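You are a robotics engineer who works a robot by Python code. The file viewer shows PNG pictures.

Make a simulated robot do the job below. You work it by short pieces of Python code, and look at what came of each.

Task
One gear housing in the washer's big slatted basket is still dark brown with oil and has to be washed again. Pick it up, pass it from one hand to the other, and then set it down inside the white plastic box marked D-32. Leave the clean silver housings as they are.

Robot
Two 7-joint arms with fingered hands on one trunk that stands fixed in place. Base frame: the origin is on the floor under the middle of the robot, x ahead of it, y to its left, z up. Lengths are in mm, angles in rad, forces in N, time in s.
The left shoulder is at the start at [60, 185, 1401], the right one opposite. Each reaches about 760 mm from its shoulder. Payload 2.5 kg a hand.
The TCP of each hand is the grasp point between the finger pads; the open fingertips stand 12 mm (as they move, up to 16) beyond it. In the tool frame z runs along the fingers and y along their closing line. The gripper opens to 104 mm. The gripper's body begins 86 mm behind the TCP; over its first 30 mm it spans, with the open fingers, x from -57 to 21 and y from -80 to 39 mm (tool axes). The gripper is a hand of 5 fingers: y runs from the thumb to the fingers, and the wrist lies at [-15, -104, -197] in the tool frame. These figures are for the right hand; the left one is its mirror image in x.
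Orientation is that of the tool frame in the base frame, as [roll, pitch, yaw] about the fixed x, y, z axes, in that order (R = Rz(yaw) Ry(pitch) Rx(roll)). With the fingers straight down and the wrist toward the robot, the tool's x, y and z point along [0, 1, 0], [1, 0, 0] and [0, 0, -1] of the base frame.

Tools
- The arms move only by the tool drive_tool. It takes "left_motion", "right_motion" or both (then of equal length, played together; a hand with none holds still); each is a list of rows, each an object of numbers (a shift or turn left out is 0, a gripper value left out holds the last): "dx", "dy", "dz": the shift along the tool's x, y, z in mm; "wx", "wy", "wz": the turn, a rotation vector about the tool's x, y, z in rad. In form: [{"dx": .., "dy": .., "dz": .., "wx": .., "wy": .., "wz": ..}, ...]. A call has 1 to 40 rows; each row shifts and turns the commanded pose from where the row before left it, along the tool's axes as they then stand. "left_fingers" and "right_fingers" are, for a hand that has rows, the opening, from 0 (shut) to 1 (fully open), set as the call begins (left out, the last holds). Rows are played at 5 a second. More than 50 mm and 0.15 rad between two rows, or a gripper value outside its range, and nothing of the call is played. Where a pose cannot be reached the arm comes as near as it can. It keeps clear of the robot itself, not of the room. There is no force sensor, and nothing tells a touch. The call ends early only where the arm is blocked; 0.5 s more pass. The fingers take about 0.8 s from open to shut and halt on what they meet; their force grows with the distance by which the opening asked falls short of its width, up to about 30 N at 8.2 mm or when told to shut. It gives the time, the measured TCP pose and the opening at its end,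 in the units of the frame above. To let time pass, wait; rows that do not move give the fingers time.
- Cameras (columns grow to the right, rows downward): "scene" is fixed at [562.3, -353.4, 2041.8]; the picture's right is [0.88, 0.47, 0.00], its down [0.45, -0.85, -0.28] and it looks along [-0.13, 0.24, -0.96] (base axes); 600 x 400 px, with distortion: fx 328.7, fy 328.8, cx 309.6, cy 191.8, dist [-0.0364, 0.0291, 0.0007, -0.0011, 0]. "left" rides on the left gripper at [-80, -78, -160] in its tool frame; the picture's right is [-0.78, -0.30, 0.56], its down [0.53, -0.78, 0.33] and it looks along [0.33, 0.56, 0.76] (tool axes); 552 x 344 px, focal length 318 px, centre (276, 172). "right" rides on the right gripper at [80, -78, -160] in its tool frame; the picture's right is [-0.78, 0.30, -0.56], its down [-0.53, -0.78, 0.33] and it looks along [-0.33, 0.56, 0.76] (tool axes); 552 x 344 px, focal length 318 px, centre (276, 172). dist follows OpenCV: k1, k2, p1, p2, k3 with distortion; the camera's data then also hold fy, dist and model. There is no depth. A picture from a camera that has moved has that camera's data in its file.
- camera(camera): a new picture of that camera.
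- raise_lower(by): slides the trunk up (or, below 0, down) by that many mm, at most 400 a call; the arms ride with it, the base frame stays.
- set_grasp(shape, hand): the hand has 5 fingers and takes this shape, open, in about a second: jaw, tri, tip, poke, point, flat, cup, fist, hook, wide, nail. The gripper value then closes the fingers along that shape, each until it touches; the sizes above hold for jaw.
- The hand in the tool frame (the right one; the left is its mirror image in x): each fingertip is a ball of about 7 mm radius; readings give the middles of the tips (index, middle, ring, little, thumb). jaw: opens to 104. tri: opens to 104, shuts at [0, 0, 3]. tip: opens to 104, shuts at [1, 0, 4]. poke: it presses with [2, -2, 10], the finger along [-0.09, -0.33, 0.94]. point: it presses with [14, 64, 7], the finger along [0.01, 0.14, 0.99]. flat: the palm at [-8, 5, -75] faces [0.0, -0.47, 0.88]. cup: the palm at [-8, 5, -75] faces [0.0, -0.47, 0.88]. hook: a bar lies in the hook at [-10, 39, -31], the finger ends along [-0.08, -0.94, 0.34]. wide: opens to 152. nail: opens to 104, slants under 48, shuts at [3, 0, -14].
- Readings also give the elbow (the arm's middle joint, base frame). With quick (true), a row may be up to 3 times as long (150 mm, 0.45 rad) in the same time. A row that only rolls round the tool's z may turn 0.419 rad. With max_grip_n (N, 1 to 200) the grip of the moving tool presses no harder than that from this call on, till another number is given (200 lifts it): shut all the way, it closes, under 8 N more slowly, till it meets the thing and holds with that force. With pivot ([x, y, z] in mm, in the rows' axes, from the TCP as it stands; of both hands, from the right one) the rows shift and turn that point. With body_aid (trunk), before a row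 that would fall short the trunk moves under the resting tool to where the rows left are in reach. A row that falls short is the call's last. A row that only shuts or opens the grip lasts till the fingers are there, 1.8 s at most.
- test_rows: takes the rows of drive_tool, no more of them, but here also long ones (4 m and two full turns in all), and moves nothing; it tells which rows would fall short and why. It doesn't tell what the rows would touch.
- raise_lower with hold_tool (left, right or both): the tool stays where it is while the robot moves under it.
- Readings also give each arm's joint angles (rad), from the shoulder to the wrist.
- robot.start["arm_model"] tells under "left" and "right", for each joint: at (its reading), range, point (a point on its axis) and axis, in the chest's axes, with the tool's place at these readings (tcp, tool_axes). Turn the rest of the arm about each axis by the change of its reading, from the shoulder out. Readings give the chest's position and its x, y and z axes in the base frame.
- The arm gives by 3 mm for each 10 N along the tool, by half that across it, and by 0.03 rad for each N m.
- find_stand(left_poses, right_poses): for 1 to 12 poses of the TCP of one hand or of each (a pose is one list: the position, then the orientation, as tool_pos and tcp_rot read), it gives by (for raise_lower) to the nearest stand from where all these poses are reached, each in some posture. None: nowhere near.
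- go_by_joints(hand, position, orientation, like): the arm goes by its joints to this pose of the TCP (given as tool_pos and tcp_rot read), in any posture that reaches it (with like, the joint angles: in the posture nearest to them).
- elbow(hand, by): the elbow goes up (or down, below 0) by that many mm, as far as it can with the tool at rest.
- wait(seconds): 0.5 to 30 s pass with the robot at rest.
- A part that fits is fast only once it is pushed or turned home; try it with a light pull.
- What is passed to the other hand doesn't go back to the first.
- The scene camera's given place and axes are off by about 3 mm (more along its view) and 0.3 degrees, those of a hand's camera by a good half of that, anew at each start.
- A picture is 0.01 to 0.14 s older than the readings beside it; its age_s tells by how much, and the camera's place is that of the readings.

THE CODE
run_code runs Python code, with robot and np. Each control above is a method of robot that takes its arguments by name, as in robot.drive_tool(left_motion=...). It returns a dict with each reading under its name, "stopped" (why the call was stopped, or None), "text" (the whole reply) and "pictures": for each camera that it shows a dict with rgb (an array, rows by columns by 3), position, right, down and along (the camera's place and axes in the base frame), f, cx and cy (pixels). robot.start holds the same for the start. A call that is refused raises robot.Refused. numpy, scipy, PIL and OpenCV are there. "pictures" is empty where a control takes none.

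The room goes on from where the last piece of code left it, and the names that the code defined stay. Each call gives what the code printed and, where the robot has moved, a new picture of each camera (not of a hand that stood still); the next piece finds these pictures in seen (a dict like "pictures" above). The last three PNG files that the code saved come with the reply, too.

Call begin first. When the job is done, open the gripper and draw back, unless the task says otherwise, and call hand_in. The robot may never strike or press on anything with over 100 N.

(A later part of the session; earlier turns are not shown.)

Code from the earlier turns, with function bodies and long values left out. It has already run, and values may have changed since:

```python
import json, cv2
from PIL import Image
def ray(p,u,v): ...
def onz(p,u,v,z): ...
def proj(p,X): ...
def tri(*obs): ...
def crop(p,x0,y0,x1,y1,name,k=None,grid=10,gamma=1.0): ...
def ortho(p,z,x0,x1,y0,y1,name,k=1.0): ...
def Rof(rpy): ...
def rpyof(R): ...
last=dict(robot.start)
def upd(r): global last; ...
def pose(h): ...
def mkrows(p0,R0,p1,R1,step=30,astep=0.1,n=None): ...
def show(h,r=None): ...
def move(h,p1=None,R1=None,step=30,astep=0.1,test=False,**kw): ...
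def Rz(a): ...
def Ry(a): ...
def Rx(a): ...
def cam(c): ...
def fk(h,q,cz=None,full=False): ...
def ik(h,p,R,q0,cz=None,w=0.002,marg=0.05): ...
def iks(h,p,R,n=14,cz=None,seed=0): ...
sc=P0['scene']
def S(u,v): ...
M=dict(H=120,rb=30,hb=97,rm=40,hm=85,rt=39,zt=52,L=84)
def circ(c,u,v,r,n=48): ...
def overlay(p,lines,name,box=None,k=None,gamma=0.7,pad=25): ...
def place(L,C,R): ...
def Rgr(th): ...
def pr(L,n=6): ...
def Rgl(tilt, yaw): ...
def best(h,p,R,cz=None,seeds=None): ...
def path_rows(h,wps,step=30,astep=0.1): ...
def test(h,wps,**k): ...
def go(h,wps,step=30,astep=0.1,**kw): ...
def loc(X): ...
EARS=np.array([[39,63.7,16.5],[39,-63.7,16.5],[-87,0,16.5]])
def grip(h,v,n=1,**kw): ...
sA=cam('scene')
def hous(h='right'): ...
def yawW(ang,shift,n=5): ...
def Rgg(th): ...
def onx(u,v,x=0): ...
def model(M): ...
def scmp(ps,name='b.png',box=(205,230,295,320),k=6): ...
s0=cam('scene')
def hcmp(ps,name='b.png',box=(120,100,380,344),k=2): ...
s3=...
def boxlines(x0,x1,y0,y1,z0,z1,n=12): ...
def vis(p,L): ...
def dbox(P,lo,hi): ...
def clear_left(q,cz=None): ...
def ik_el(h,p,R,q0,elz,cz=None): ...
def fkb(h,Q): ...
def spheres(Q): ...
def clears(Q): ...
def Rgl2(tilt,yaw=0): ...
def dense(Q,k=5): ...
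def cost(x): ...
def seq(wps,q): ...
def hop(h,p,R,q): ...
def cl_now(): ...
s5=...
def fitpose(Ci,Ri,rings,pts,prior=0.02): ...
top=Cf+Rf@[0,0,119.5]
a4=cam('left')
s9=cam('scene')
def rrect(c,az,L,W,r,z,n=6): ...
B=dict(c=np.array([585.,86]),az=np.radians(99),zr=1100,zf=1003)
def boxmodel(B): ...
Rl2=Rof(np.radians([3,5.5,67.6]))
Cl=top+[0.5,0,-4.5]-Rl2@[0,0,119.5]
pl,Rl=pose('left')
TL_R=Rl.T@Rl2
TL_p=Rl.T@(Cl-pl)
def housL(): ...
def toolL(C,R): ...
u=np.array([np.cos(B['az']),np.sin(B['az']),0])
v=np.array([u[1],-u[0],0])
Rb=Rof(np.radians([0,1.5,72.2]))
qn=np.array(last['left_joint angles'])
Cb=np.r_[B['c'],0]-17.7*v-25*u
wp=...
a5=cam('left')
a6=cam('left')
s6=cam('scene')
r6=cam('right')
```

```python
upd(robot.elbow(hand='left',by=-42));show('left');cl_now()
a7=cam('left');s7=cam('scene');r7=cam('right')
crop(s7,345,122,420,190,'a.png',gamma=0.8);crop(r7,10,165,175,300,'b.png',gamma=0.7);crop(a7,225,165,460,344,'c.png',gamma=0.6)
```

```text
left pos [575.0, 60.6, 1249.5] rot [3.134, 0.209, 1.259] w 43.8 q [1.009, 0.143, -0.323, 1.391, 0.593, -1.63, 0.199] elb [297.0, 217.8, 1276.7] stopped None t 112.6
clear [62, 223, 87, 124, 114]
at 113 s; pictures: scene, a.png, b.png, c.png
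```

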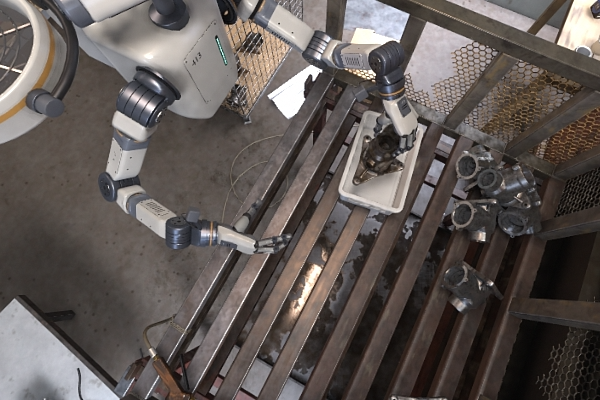

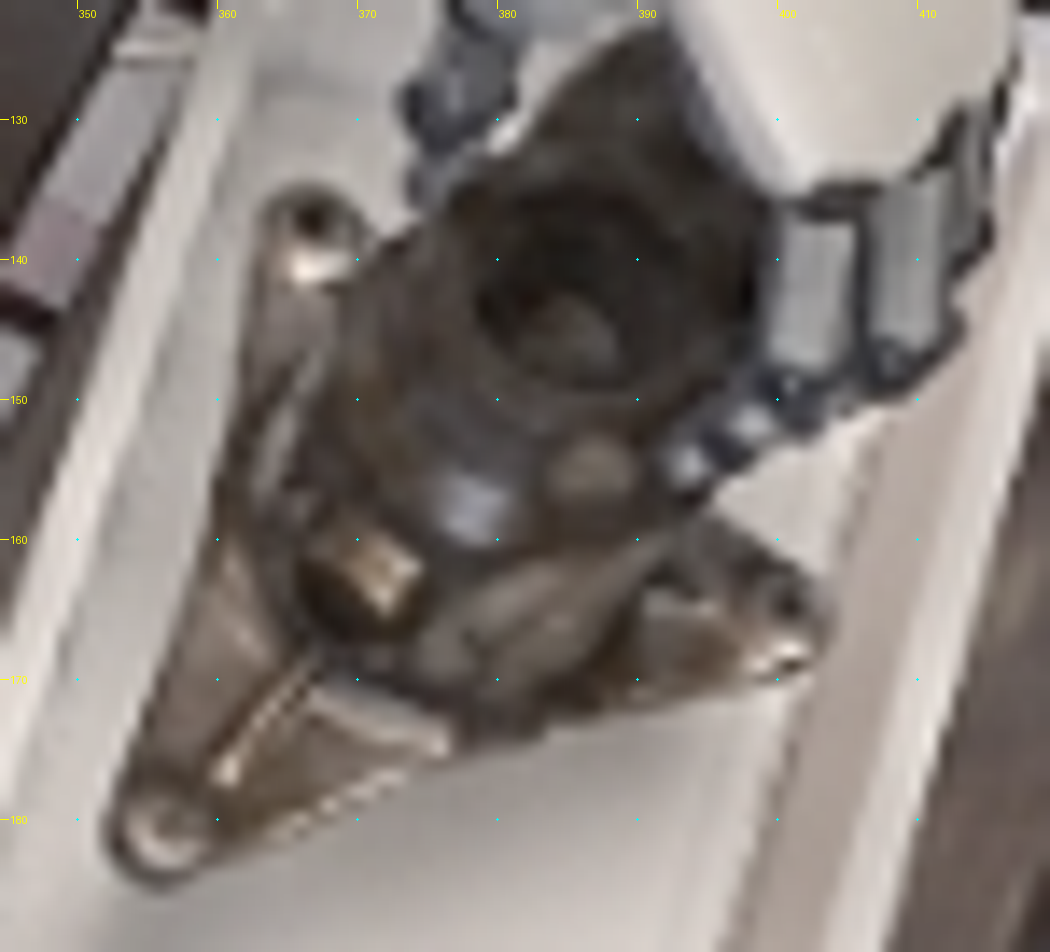

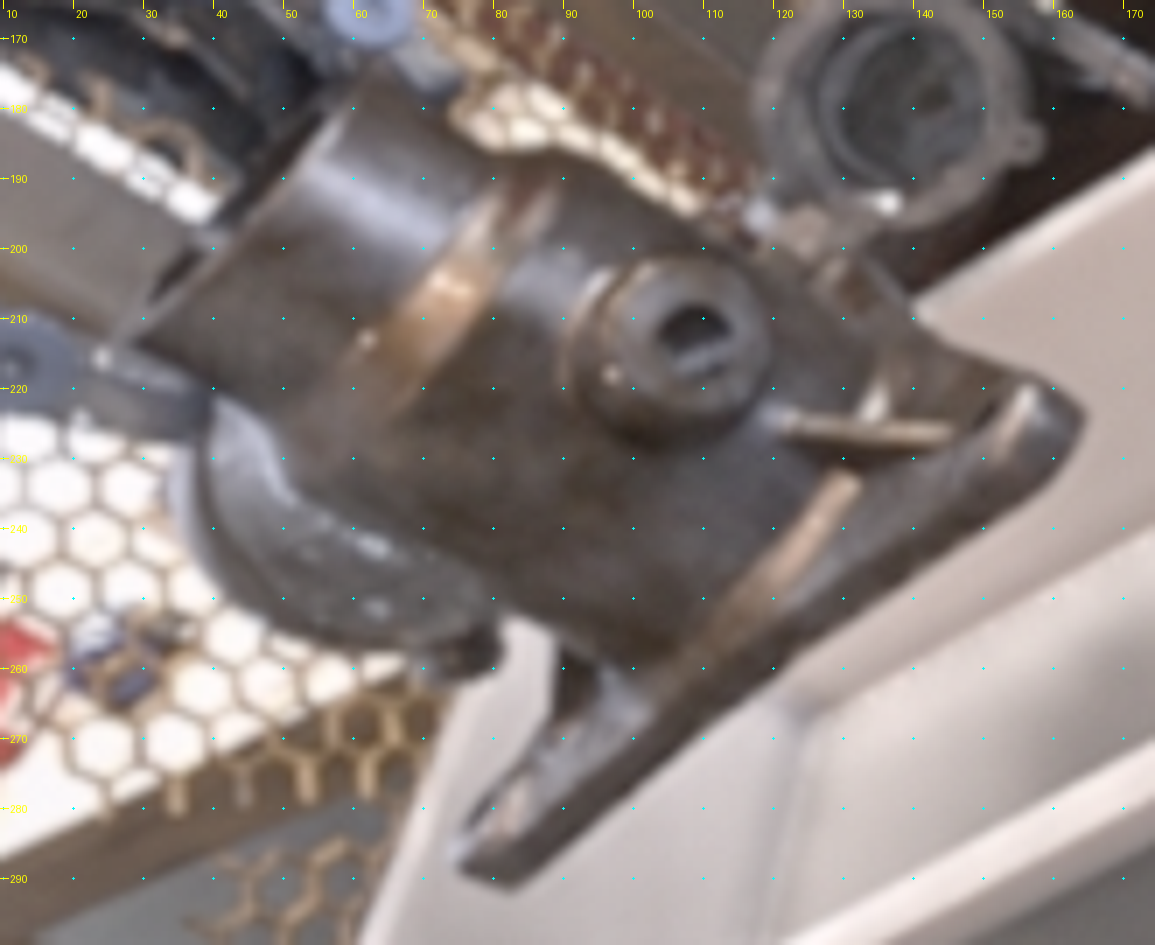

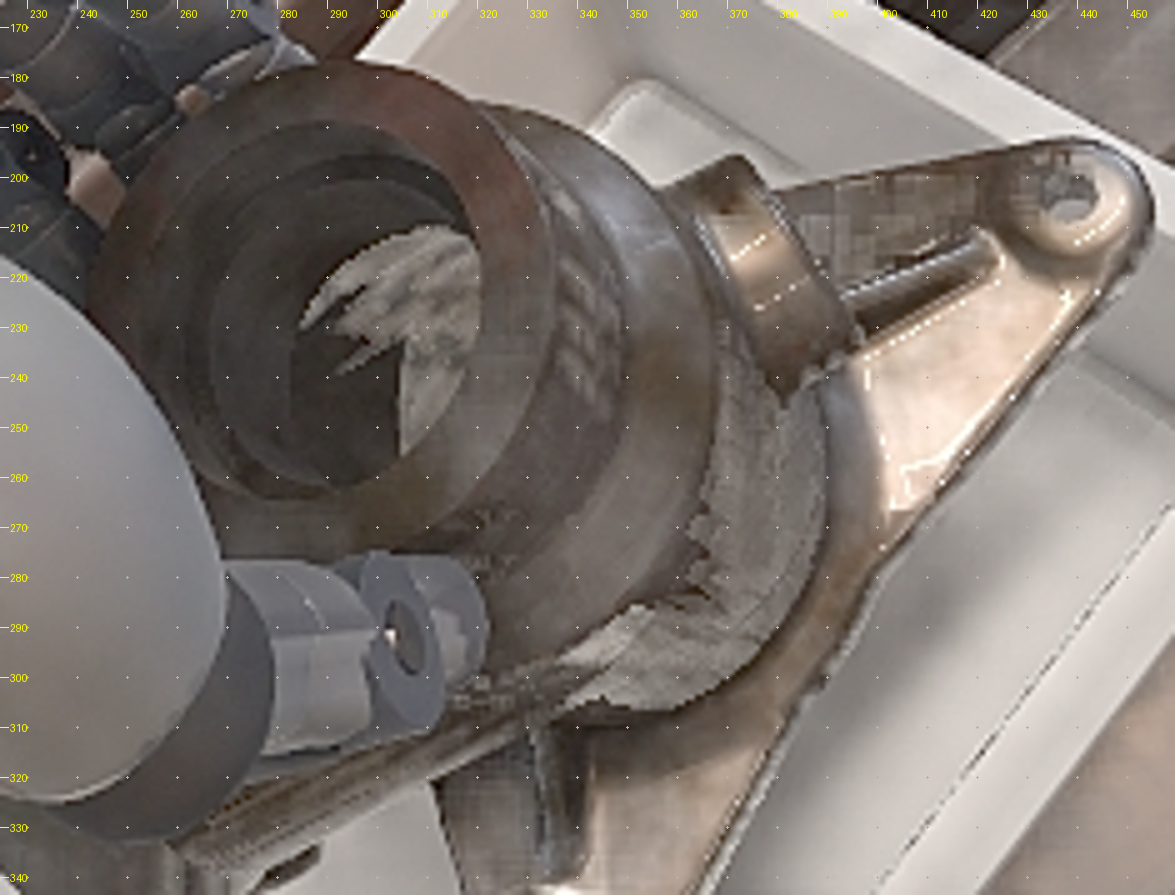

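```python
Ci,Ri=housL()
rings=[(a7,21.7,[(290,188.5),(320.5,222),(286,264.5),(310,251)]),(a7,30,[(292,176.5),(335.3,220),(242,222),(320,261)]),(r7,30,[(61,174),(28,213),(45,195)])]
pts=[(s7,EARS[0],(366.8,137.3)),(s7,EARS[1],(400.5,164.8)),(s7,EARS[2],(356.5,180.2)),(a7,EARS[2],(438.3,204)),(r7,[-52,0,54.5],(109,213)),(r7,EARS[2],(151.5,224)),(r7,EARS[0],(77.5,281))]
Cf,Rf=fitpose(Ci,Ri,rings,pts,prior=0.01)
print(Cf,np.degrees(rpyof(Rf)))
def boxco(X): X=np.atleast_2d(X)-np.r_[B['c'],0];return np.stack([X@u,X@v,X[:,2]],1)
KP=np.array([[39,63.7,0],[39,-63.7,0],[-87,0,0],[83,-45,40],[83,40,54]])
print(boxco(KP@Rf.T+Cf).round())
overlay(a7,place(model(M),Cf,Rf)+boxmodel(B),'a.png',box=[160,120,520,344])
```

```text
res [ 1.  -0.5  0.6  0.1  0.6 -0.3  1.3 -0.4  1.1  0.5 -2.1 -0.1  1.7  0.3  1.   2.2  0.3  0.9  0.1  0.8 -0.4 -3.7 -1.  -2.4 -0.7] delta [-4.7 -8.8 -2.9  2.6  8.5  6.7]
[ 566.971   45.106 1137.736] [ 1.677  6.111 76.295]
[[  25.  -68. 1135.]
 [ -25.   50. 1132.]
 [-115.  -57. 1147.]
 [  27.   52. 1167.]
 [  61.  -25. 1184.]]
at 113 s; pictures: a.png
```

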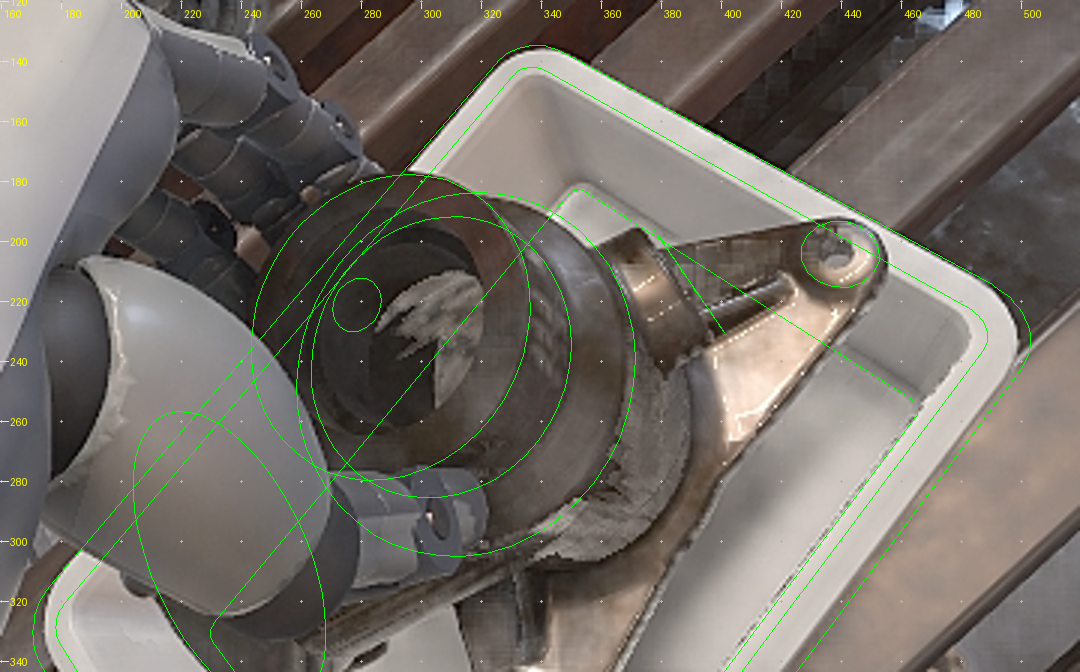

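```python
pl,Rl=pose('left');TL_R=Rl.T@Rf;TL_p=Rl.T@(Cf-pl)
Cb=np.r_[B['c'],0]-17.7*v-18*u;Rb=Rof(np.radians([0.5,5,72.2]))
print(boxco(KP@Rb.T+Cb).round())
go('left',[toolL(Cb+[0,0,1128],Rb)],step=8,astep=0.03);cl_now()
go('left',[toolL(Cb+[0,0,1080],Rb)],step=12);c=cl_now()
a8=cam('left');s8=cam('scene')
overlay(a8,place(model(M),*housL())+boxmodel(B),'a.png',box=[160,100,552,344]);overlay(s8,place(model(M),*housL())+boxmodel(B),'b.png',pad=8)
print(boxco(KP@housL()[1].T+housL()[0]).round())
```

```text
[[ 45. -57.  -3.]
 [-12.  57.  -4.]
 [-95. -57.   8.]
 [ 38.  62.  32.]
 [ 78. -14.  47.]]
left pos [576.6, 78.7, 1240.8] rot [3.115, 0.193, 1.184] w 43.9 q [0.993, 0.204, -0.328, 1.384, 0.679, -1.59, 0.105] elb [290.6, 233.4, 1274.7] stopped None t 113.8
clear [46, 215, 92, 115, 133]
left pos [576.5, 77.7, 1192.6] rot [3.113, 0.185, 1.183] w 43.8 q [0.883, 0.211, -0.344, 1.388, 0.653, -1.485, 0.075] elb [278.0, 237.7, 1251.5] stopped None t 115.3
clear [44, 166, 84, 66, 133]
[[  46.  -57. 1078.]
 [ -11.   57. 1077.]
 [ -94.  -57. 1088.]
 [  39.   62. 1113.]
 [  79.  -13. 1128.]]
at 115 s; pictures: scene, left, a.png, b.png
```

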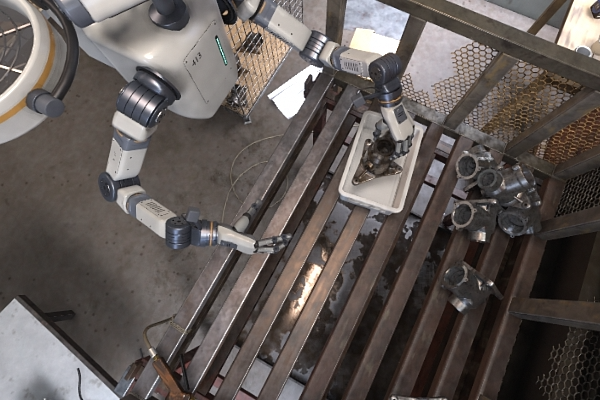

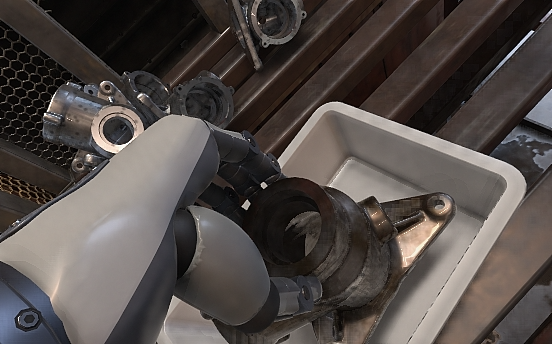

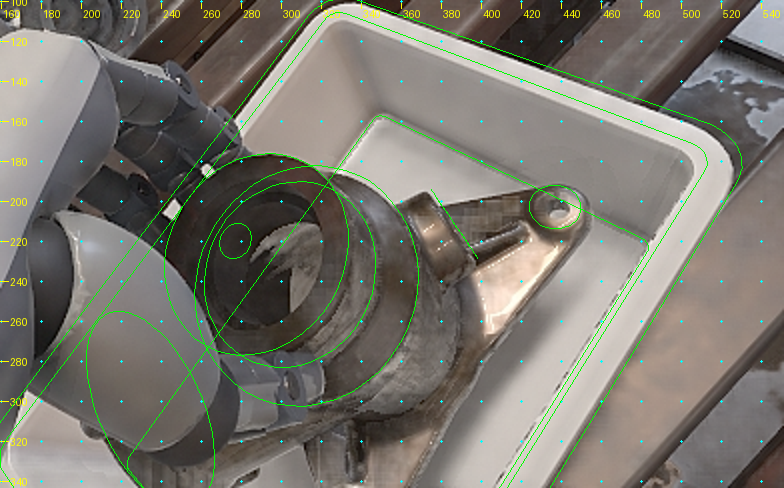

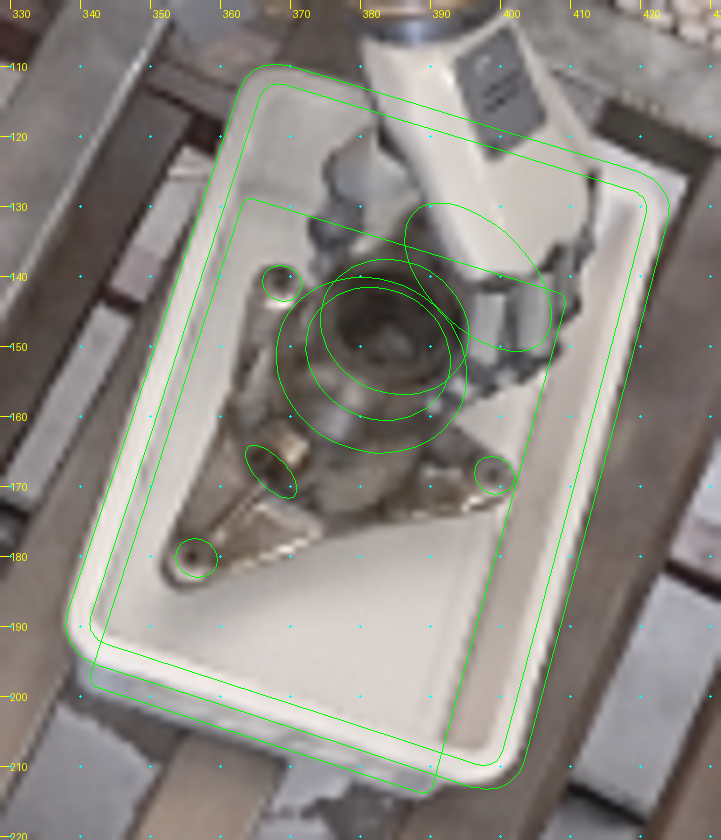

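```python
go('left',[toolL(Cb+[0,0,1016],Rof(np.radians([0.5,4,72.2])))],step=10);cl_now()
frames=[cam('left')];z0=pose('left')[0][2];print(housL()[0])
for i in range(4):
    p,R=pose('left');d=R.T@np.array([0,0,-3.])
    upd(robot.drive_tool(left_motion=[dict(dx=d[0],dy=d[1],dz=d[2])]))
    print(i,round(z0-3*(i+1),1),last['left_tool_pos'],last['left_tcp_rot'],housL()[0].round(1),last['left_width'],last['stopped']);frames.append(cam('left'))
    if pose('left')[0][2]-(z0-3*(i+1))>4: break
scmp(frames,'a.png',box=(340,150,480,300),k=3)
s8=cam('scene');overlay(s8,place(model(M),*housL())+boxmodel(B),'b.png',pad=8)
```

```text
left pos [575.1, 73.6, 1128.0] rot [3.113, 0.168, 1.181] w 43.8 q [0.766, 0.206, -0.374, 1.346, 0.611, -1.332, 0.028] elb [259.4, 234.6, 1226.4] stopped None t 117.1
clear [46, 104, 73, 4, 105]
[ 569.826   62.123 1015.59 ]
0 1125.0 [575.2, 74.5, 1125.5] [3.116, 0.168, 1.181] [ 569.6   63.2 1013.1] 43.8 None
1 1122.0 [575.6, 74.3, 1123.1] [3.114, 0.168, 1.183] [ 570.2   62.9 1010.7] 43.8 None
2 1119.0 [575.3, 74.2, 1119.9] [3.114, 0.168, 1.183] [ 569.9   62.8 1007.5] 43.9 None
3 1116.0 [575.0, 73.8, 1118.6] [3.116, 0.169, 1.184] [ 569.4   62.3 1006.2] 44.1 None
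at 119 s; pictures: scene, left, b.png
```

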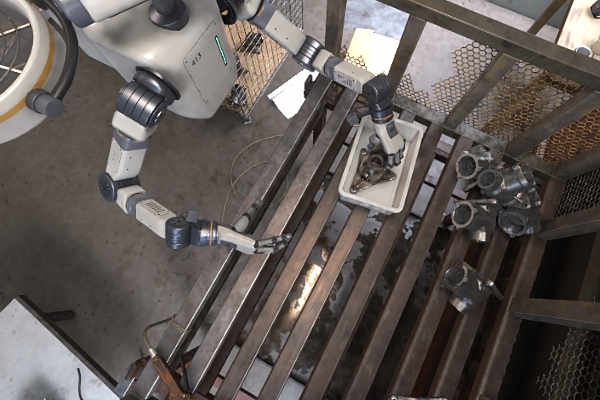

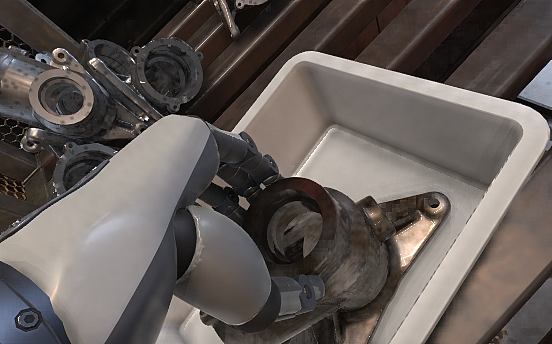

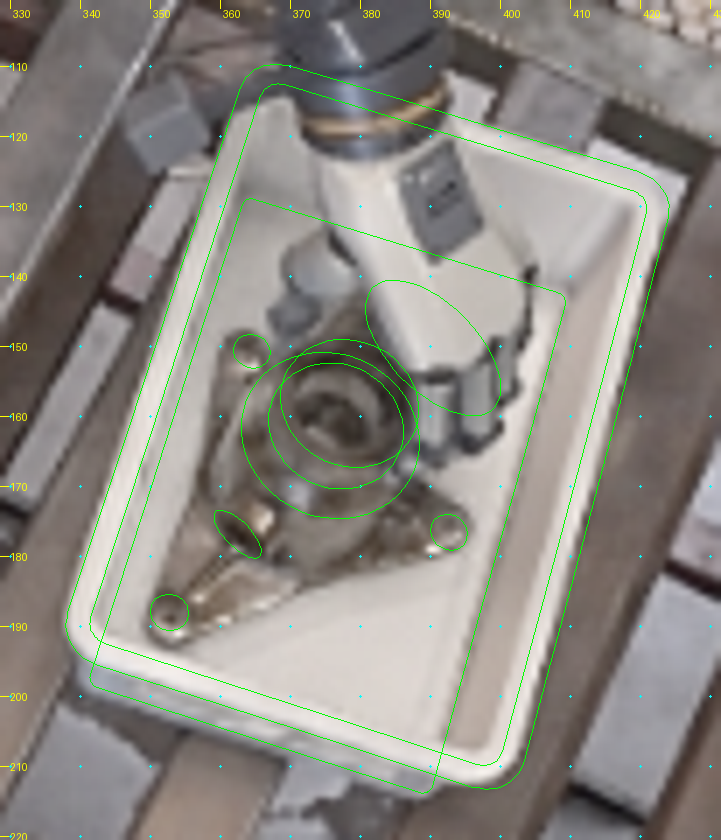

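```python
zc=z0-12;aa=Rb[:,0]*[1,1,0]
def earpos(p):
    g=p['rgb'][185:230,415:450].astype(float).sum(2);g=cv2.GaussianBlur(g,(0,0),1.5);return g
fr=[frames[0],frames[-1]]
for i in range(4):
    p,R=pose('left');d=R.T@(np.array([0,0,-2.])-1.8*aa);zc-=2
    upd(robot.drive_tool(left_motion=[dict(dx=d[0],dy=d[1],dz=d[2])]))
    print(i,round(zc,1),last['left_tool_pos'],last['left_tcp_rot'],last['left_width'],last['stopped']);fr.append(cam('left'))
    if pose('left')[0][2]-zc>5.5: break
scmp(fr,'cmp.png',box=(350,160,470,290),k=3)
```

```text
0 1114.0 [574.7, 71.8, 1116.5] [3.117, 0.169, 1.185] 44.0 None
1 1112.0 [573.1, 70.3, 1115.7] [3.117, 0.168, 1.185] 43.8 None
2 1110.0 [573.1, 70.1, 1115.4] [3.116, 0.168, 1.186] 44.0 None
3 1108.0 [573.5, 69.4, 1115.9] [3.115, 0.167, 1.19] 44.1 None
at 121 s; pictures: scene, left
```

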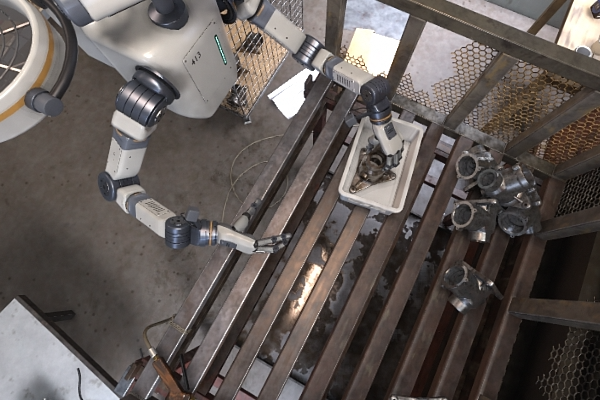

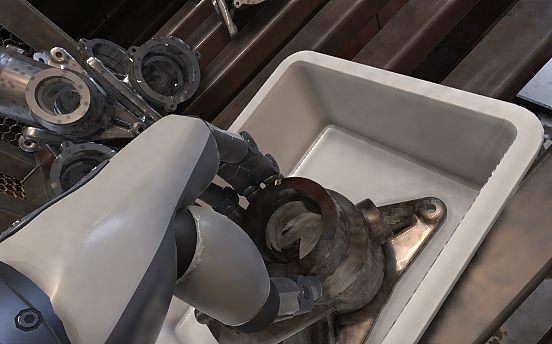

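```python
p,R=pose('left');d=R.T@np.array([0,0,3.])
upd(robot.drive_tool(left_motion=[dict(dx=d[0],dy=d[1],dz=d[2])]))
b0=cam('left')
grip('left',0.0,n=2,max_grip_n=5)
grip('left',0.8,max_grip_n=200);b1=cam('left')
p,R=pose('left')
go('left',[(p+[0,0,35],R)],step=8);cl_now();b2=cam('left')
go('left',[(p+[0,-25,110],R)],step=18);cl_now();b3=cam('left')
scmp([b0,b1,b2],'a.png',box=(220,150,470,344),k=2)
```

```text
left pos [574.4, 66.4, 1114.9] rot [3.115, 0.17, 1.184] w 50.5 q [0.752, 0.208, -0.414, 1.328, 0.611, -1.281, 0.049] elb [255.1, 229.9, 1224.8] stopped None t 122.9
[[-4.9, 34.4, 4.8], [10.5, 32.4, 3.6], [26.2, 26.7, -0.1], [43.7, 28.0, -11.4], [2.7, -33.7, 2.9]]
left pos [574.2, 67.3, 1112.1] rot [3.115, 0.17, 1.186] w 83.5 q [0.75, 0.206, -0.415, 1.314, 0.613, -1.271, 0.042] elb [251.7, 231.1, 1221.3] stopped None t 124.6
[[-5.8, 48.9, 3.1], [10.5, 47.7, 3.4], [27.0, 49.8, -0.7], [43.2, 50.5, -14.3], [0.5, -49.5, 3.0]]
left pos [572.8, 67.9, 1147.4] rot [3.115, 0.17, 1.186] w 83.5 q [0.803, 0.211, -0.405, 1.363, 0.623, -1.361, 0.075] elb [260.9, 234.8, 1231.5] stopped None t 126.0
clear [45, 121, 75, 21, 108]
left pos [575.3, 42.2, 1221.7] rot [3.118, 0.168, 1.186] w 83.5 q [1.011, 0.218, -0.52, 1.365, 0.709, -1.475, 0.227] elb [296.3, 232.2, 1280.1] stopped None t 127.3
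clear [45, 196, 92, 96, 101]
at 127 s; pictures: scene, left, a.png
```

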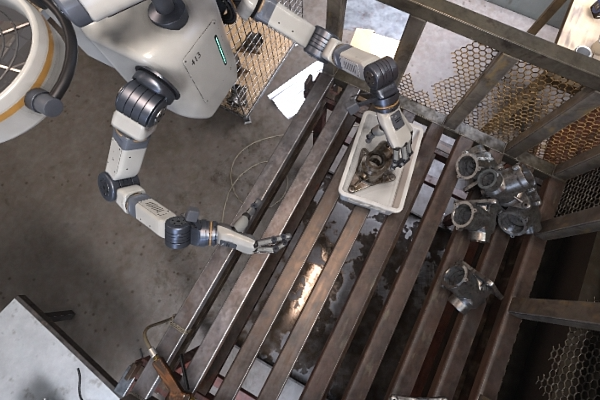

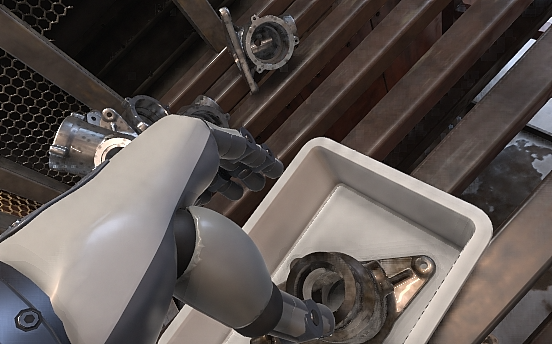

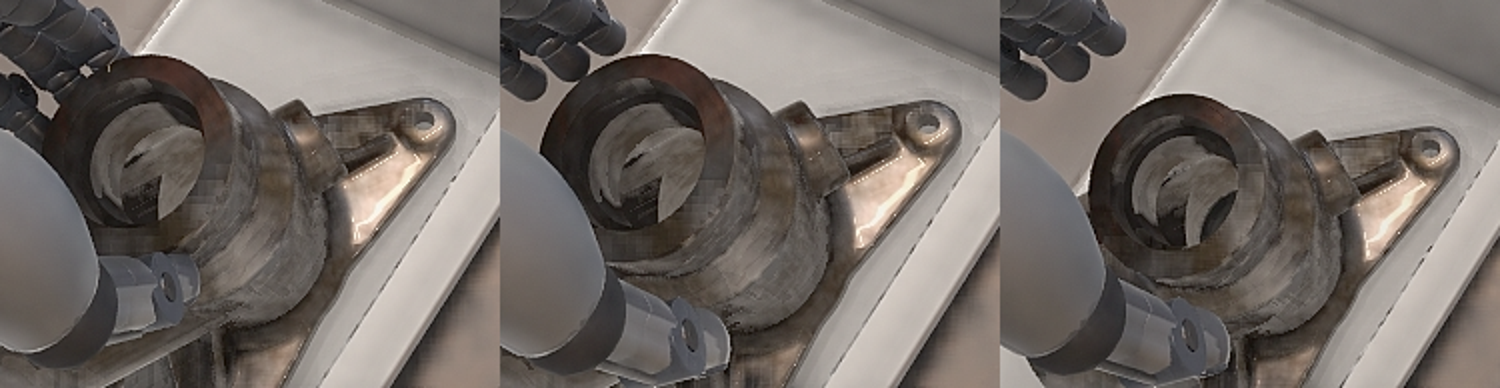

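```python
p,R=pose('left')
go('left',[([520,-30,1270],R)],step=20,left_fingers=1.0);cl_now()
go('left',[([430,-90,1310],R)],step=20);cl_now()
upd(robot.wait(seconds=2))
sF=cam('scene');rF=cam('right')
scmp([sc,sF],'a.png',box=(325,90,560,330),k=4)
overlay(sF,place(model(M),Cb+[0,0,1003],Rof([0,0,np.radians(72.2)]))+boxmodel(B),'b.png',pad=8)
d=np.abs(cv2.GaussianBlur(sc['rgb'],(0,0),1).astype(int)-cv2.GaussianBlur(sF['rgb'],(0,0),1).astype(int)).max(2)
Image.fromarray(np.clip(d*3,0,255).astype(np.uint8)).resize((1200,800)).save('c.png')
```

```text
left pos [521.5, -29.2, 1269.7] rot [3.116, 0.169, 1.187] w 97.9 q [1.15, 0.204, -0.757, 1.574, 0.784, -1.58, 0.595] elb [307.7, 225.9, 1309.7] stopped None t 129.0
clear [52, 245, 97, 145, 35]
left pos [429.7, -91.6, 1308.6] rot [3.116, 0.169, 1.187] w 97.9 q [1.396, 0.201, -1.052, 1.827, 0.96, -1.634, 1.077] elb [325.6, 220.2, 1372.2] stopped None t 130.7
clear [57, 282, 105, 186, 46]
at 133 s; pictures: scene, left, a.png, b.png, c.png
```

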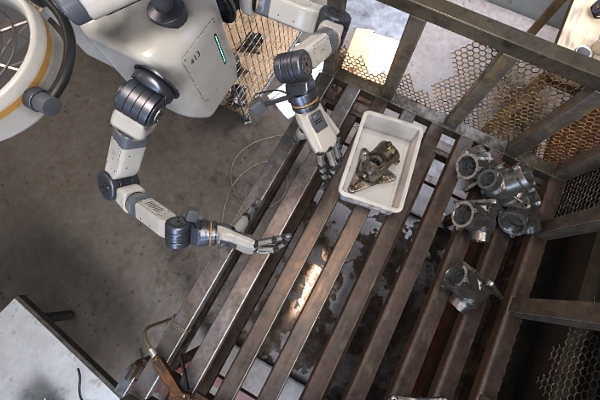

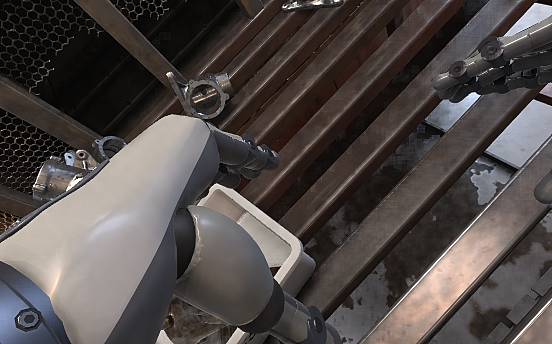

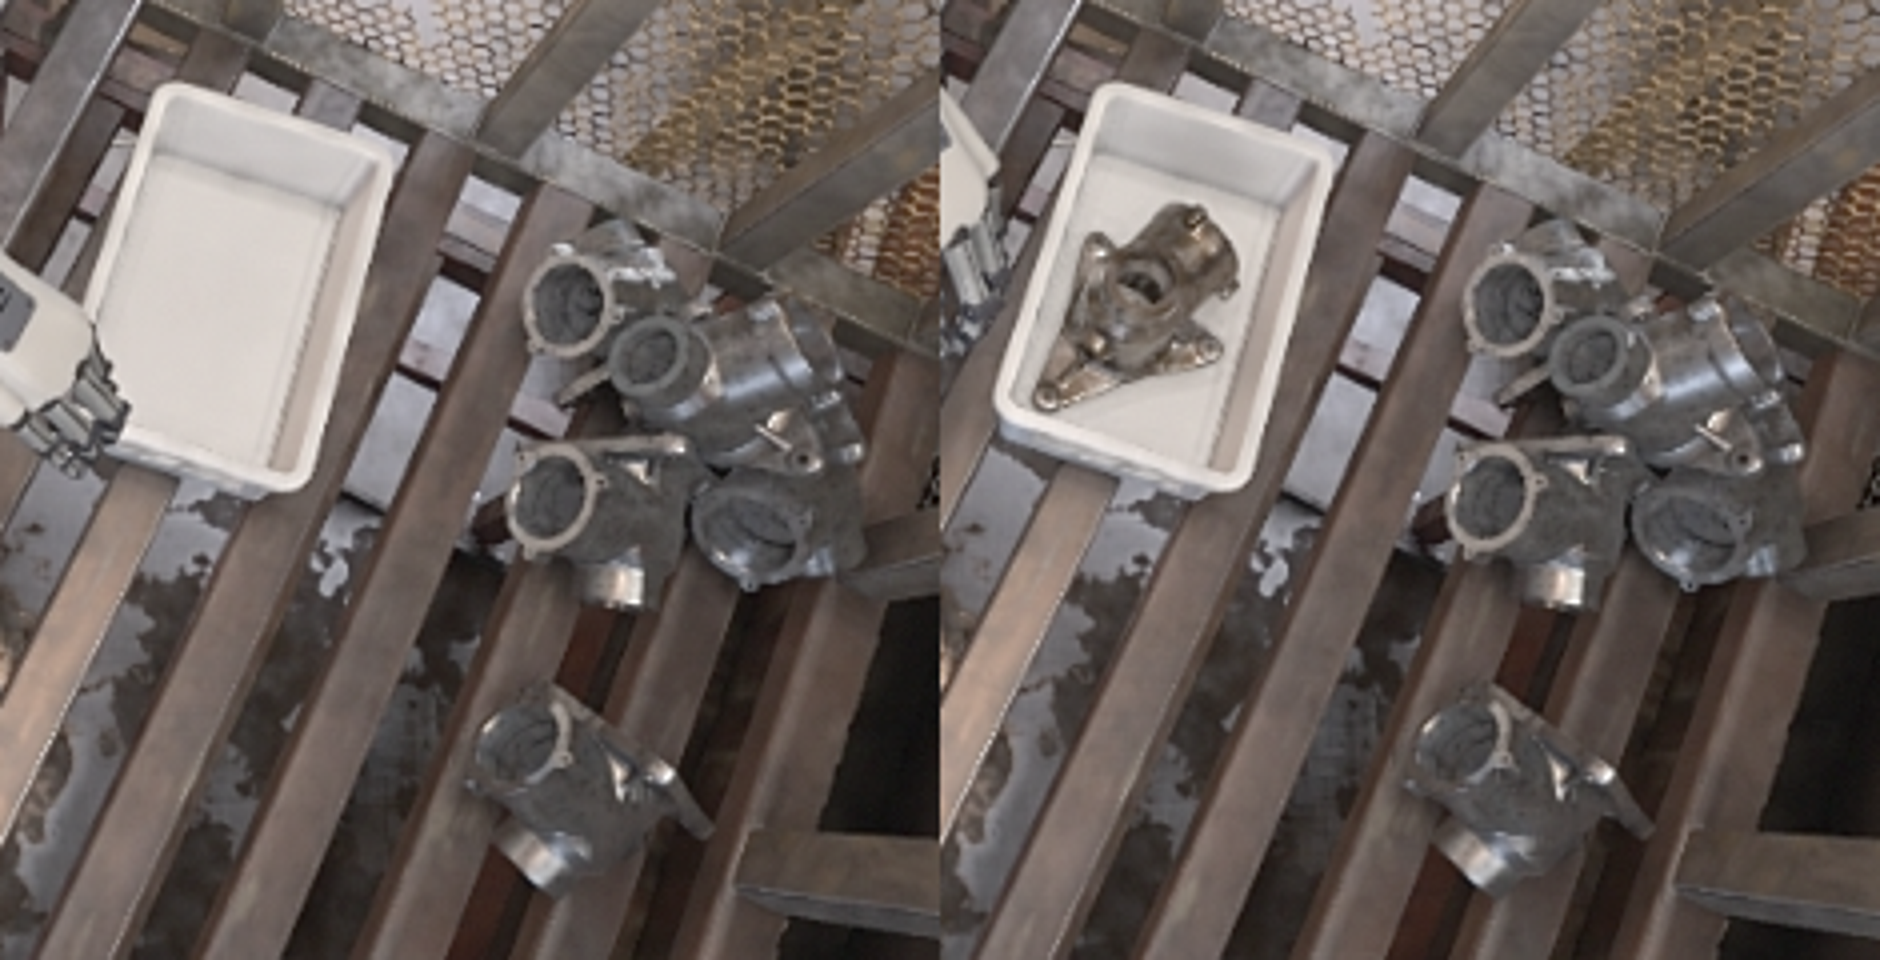

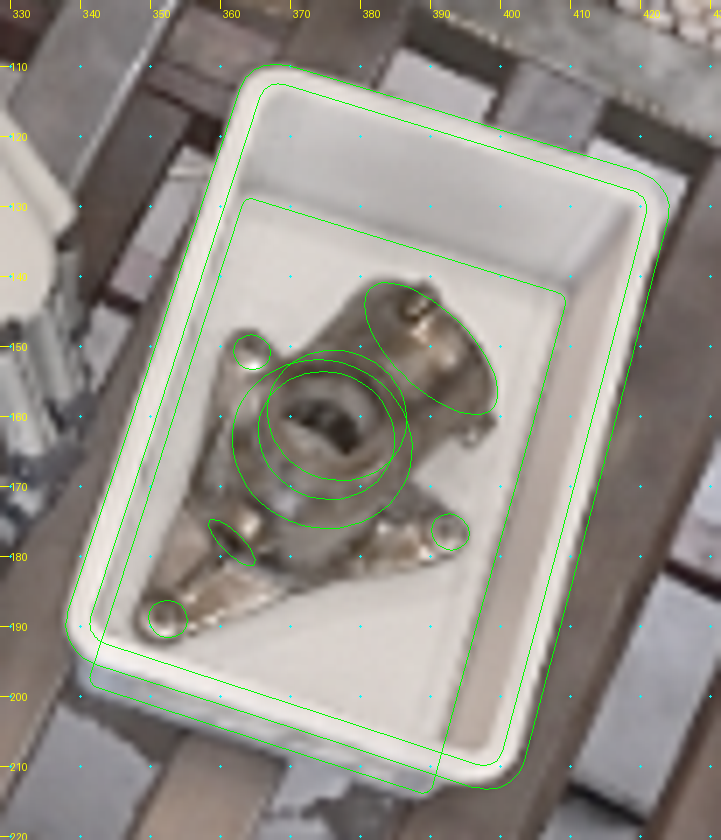

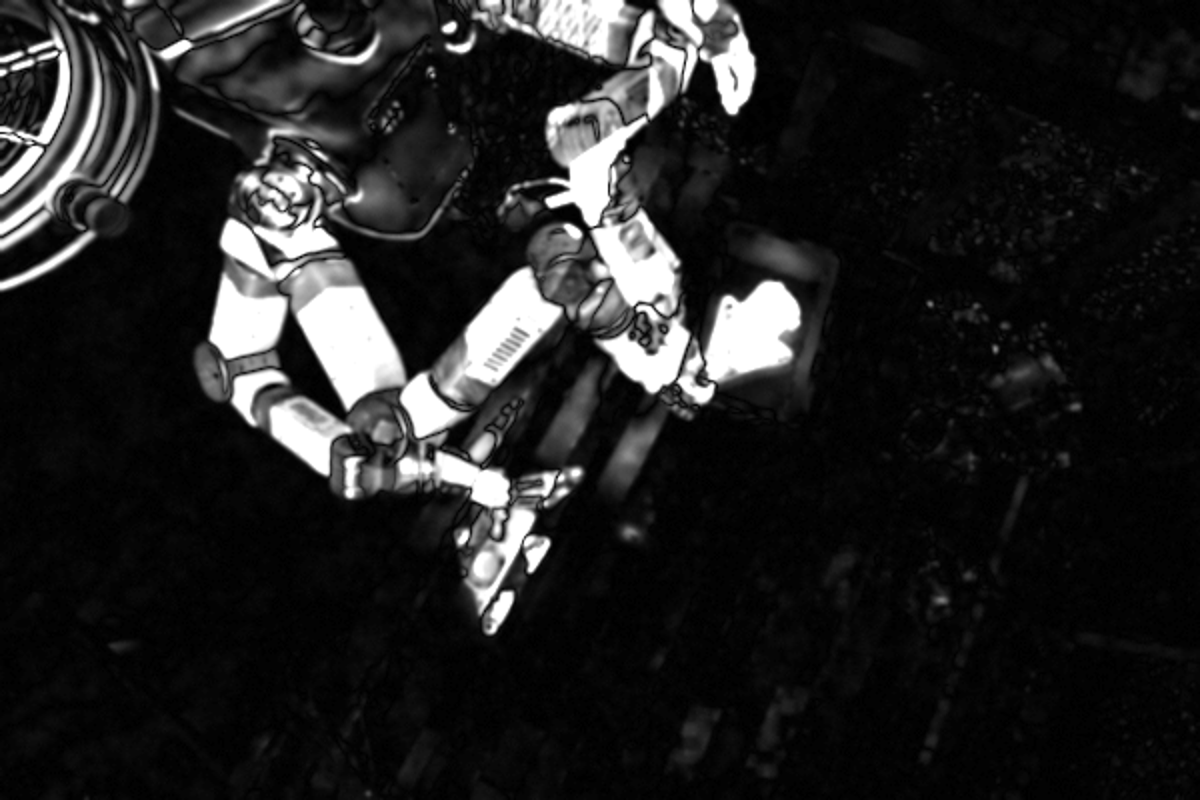

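```python
print(robot.start['chest position'],last['chest position'])
def shift(a,b,box):
    x0,y0,x1,y1=box;A=cv2.cvtColor(a['rgb'],cv2.COLOR_RGB2GRAY)[y0:y1,x0:x1].astype(np.float32);Bb=cv2.cvtColor(b['rgb'],cv2.COLOR_RGB2GRAY)[y0:y1,x0:x1].astype(np.float32)
    w=np.eye(2,3,dtype=np.float32);_,w=cv2.findTransformECC(A,Bb,w,cv2.MOTION_TRANSLATION);return w[:,2].round(2)
for n,p in dict(first_grasp=sA,rear=s0,carried=s3,left_over=s5,handed=s9,box=s7,end=sF).items():
    print(n,'ring',shift(sc,p,(0,10,66,118)),'chest',shift(sc,p,(180,25,228,95)))
print('box',shift(sc,sF,(405,118,432,190)),'silver',shift(sc,sF,(450,140,545,245)),shift(sc,sF,(438,255,505,315)),'gun',shift(sc,sF,(135,315,195,398)))
scmp([sc,sF],'a.png',box=(0,0,240,160),k=4)
```

```text
[-0.7, 0.7, 1399.8] [-0.2, -0.1, 1408.5]
first_grasp ring [-2.01 -1.84] chest [-0.65 -1.45]
rear ring [-2.19 -1.83] chest [-0.8  -1.45]
carried ring [-1.85 -1.61] chest [-0.77 -1.33]
left_over ring [-1.48 -1.22] chest [-0.77 -0.87]
handed ring [-1.65 -1.13] chest [-0.54 -1.02]
box ring [-1.24 -1.46] chest [-0.11 -1.01]
end ring [-4.59 -3.8 ] chest [-1.45 -2.92]
box [ 0.09 -0.05] silver [0.05 0.01] [0.01 0.01] gun [ 0.03 -0.03]
at 133 s; pictures: a.png
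```

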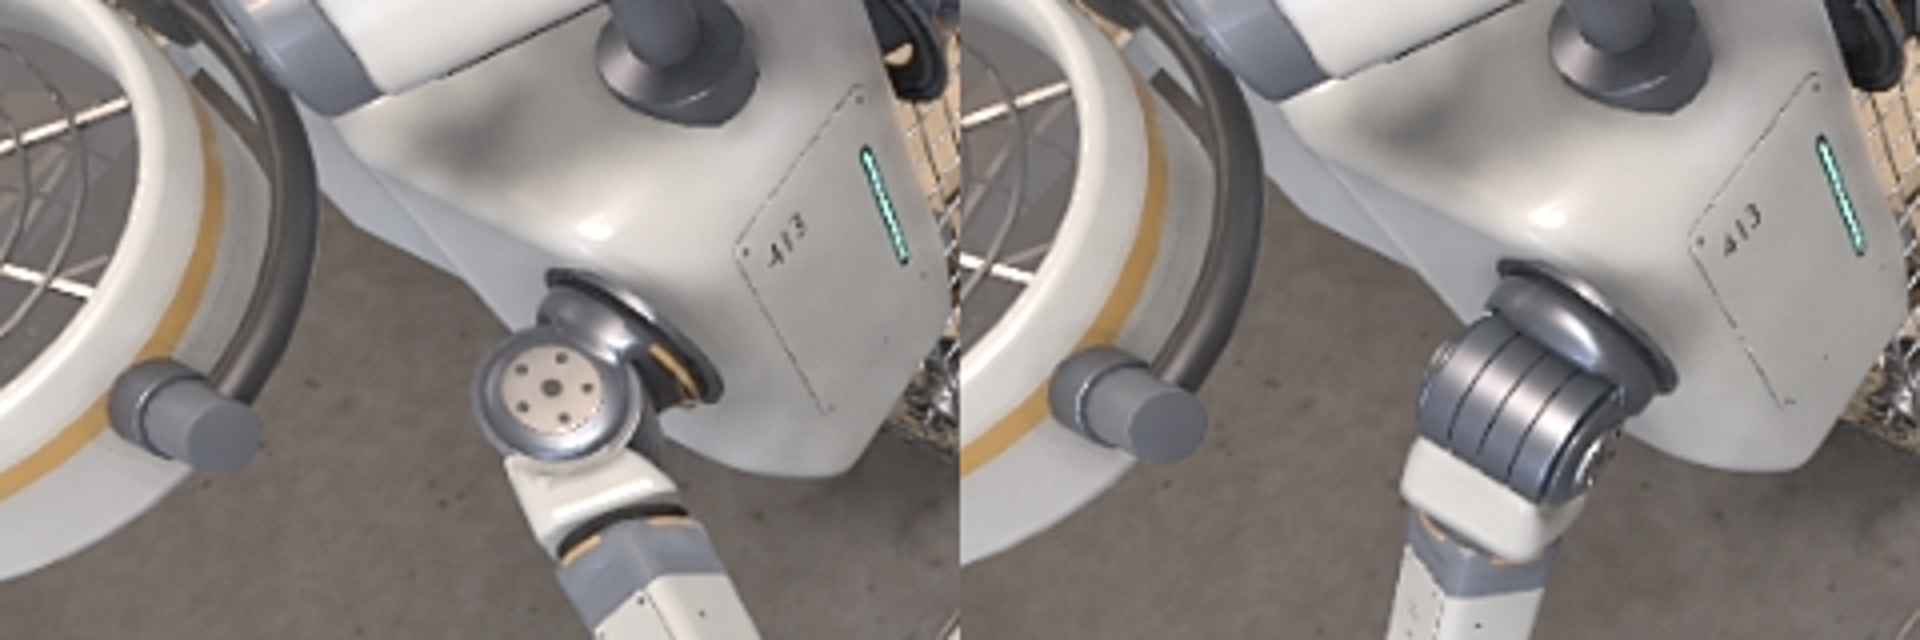

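Request:
hand_in()

```text
Handed in.
```

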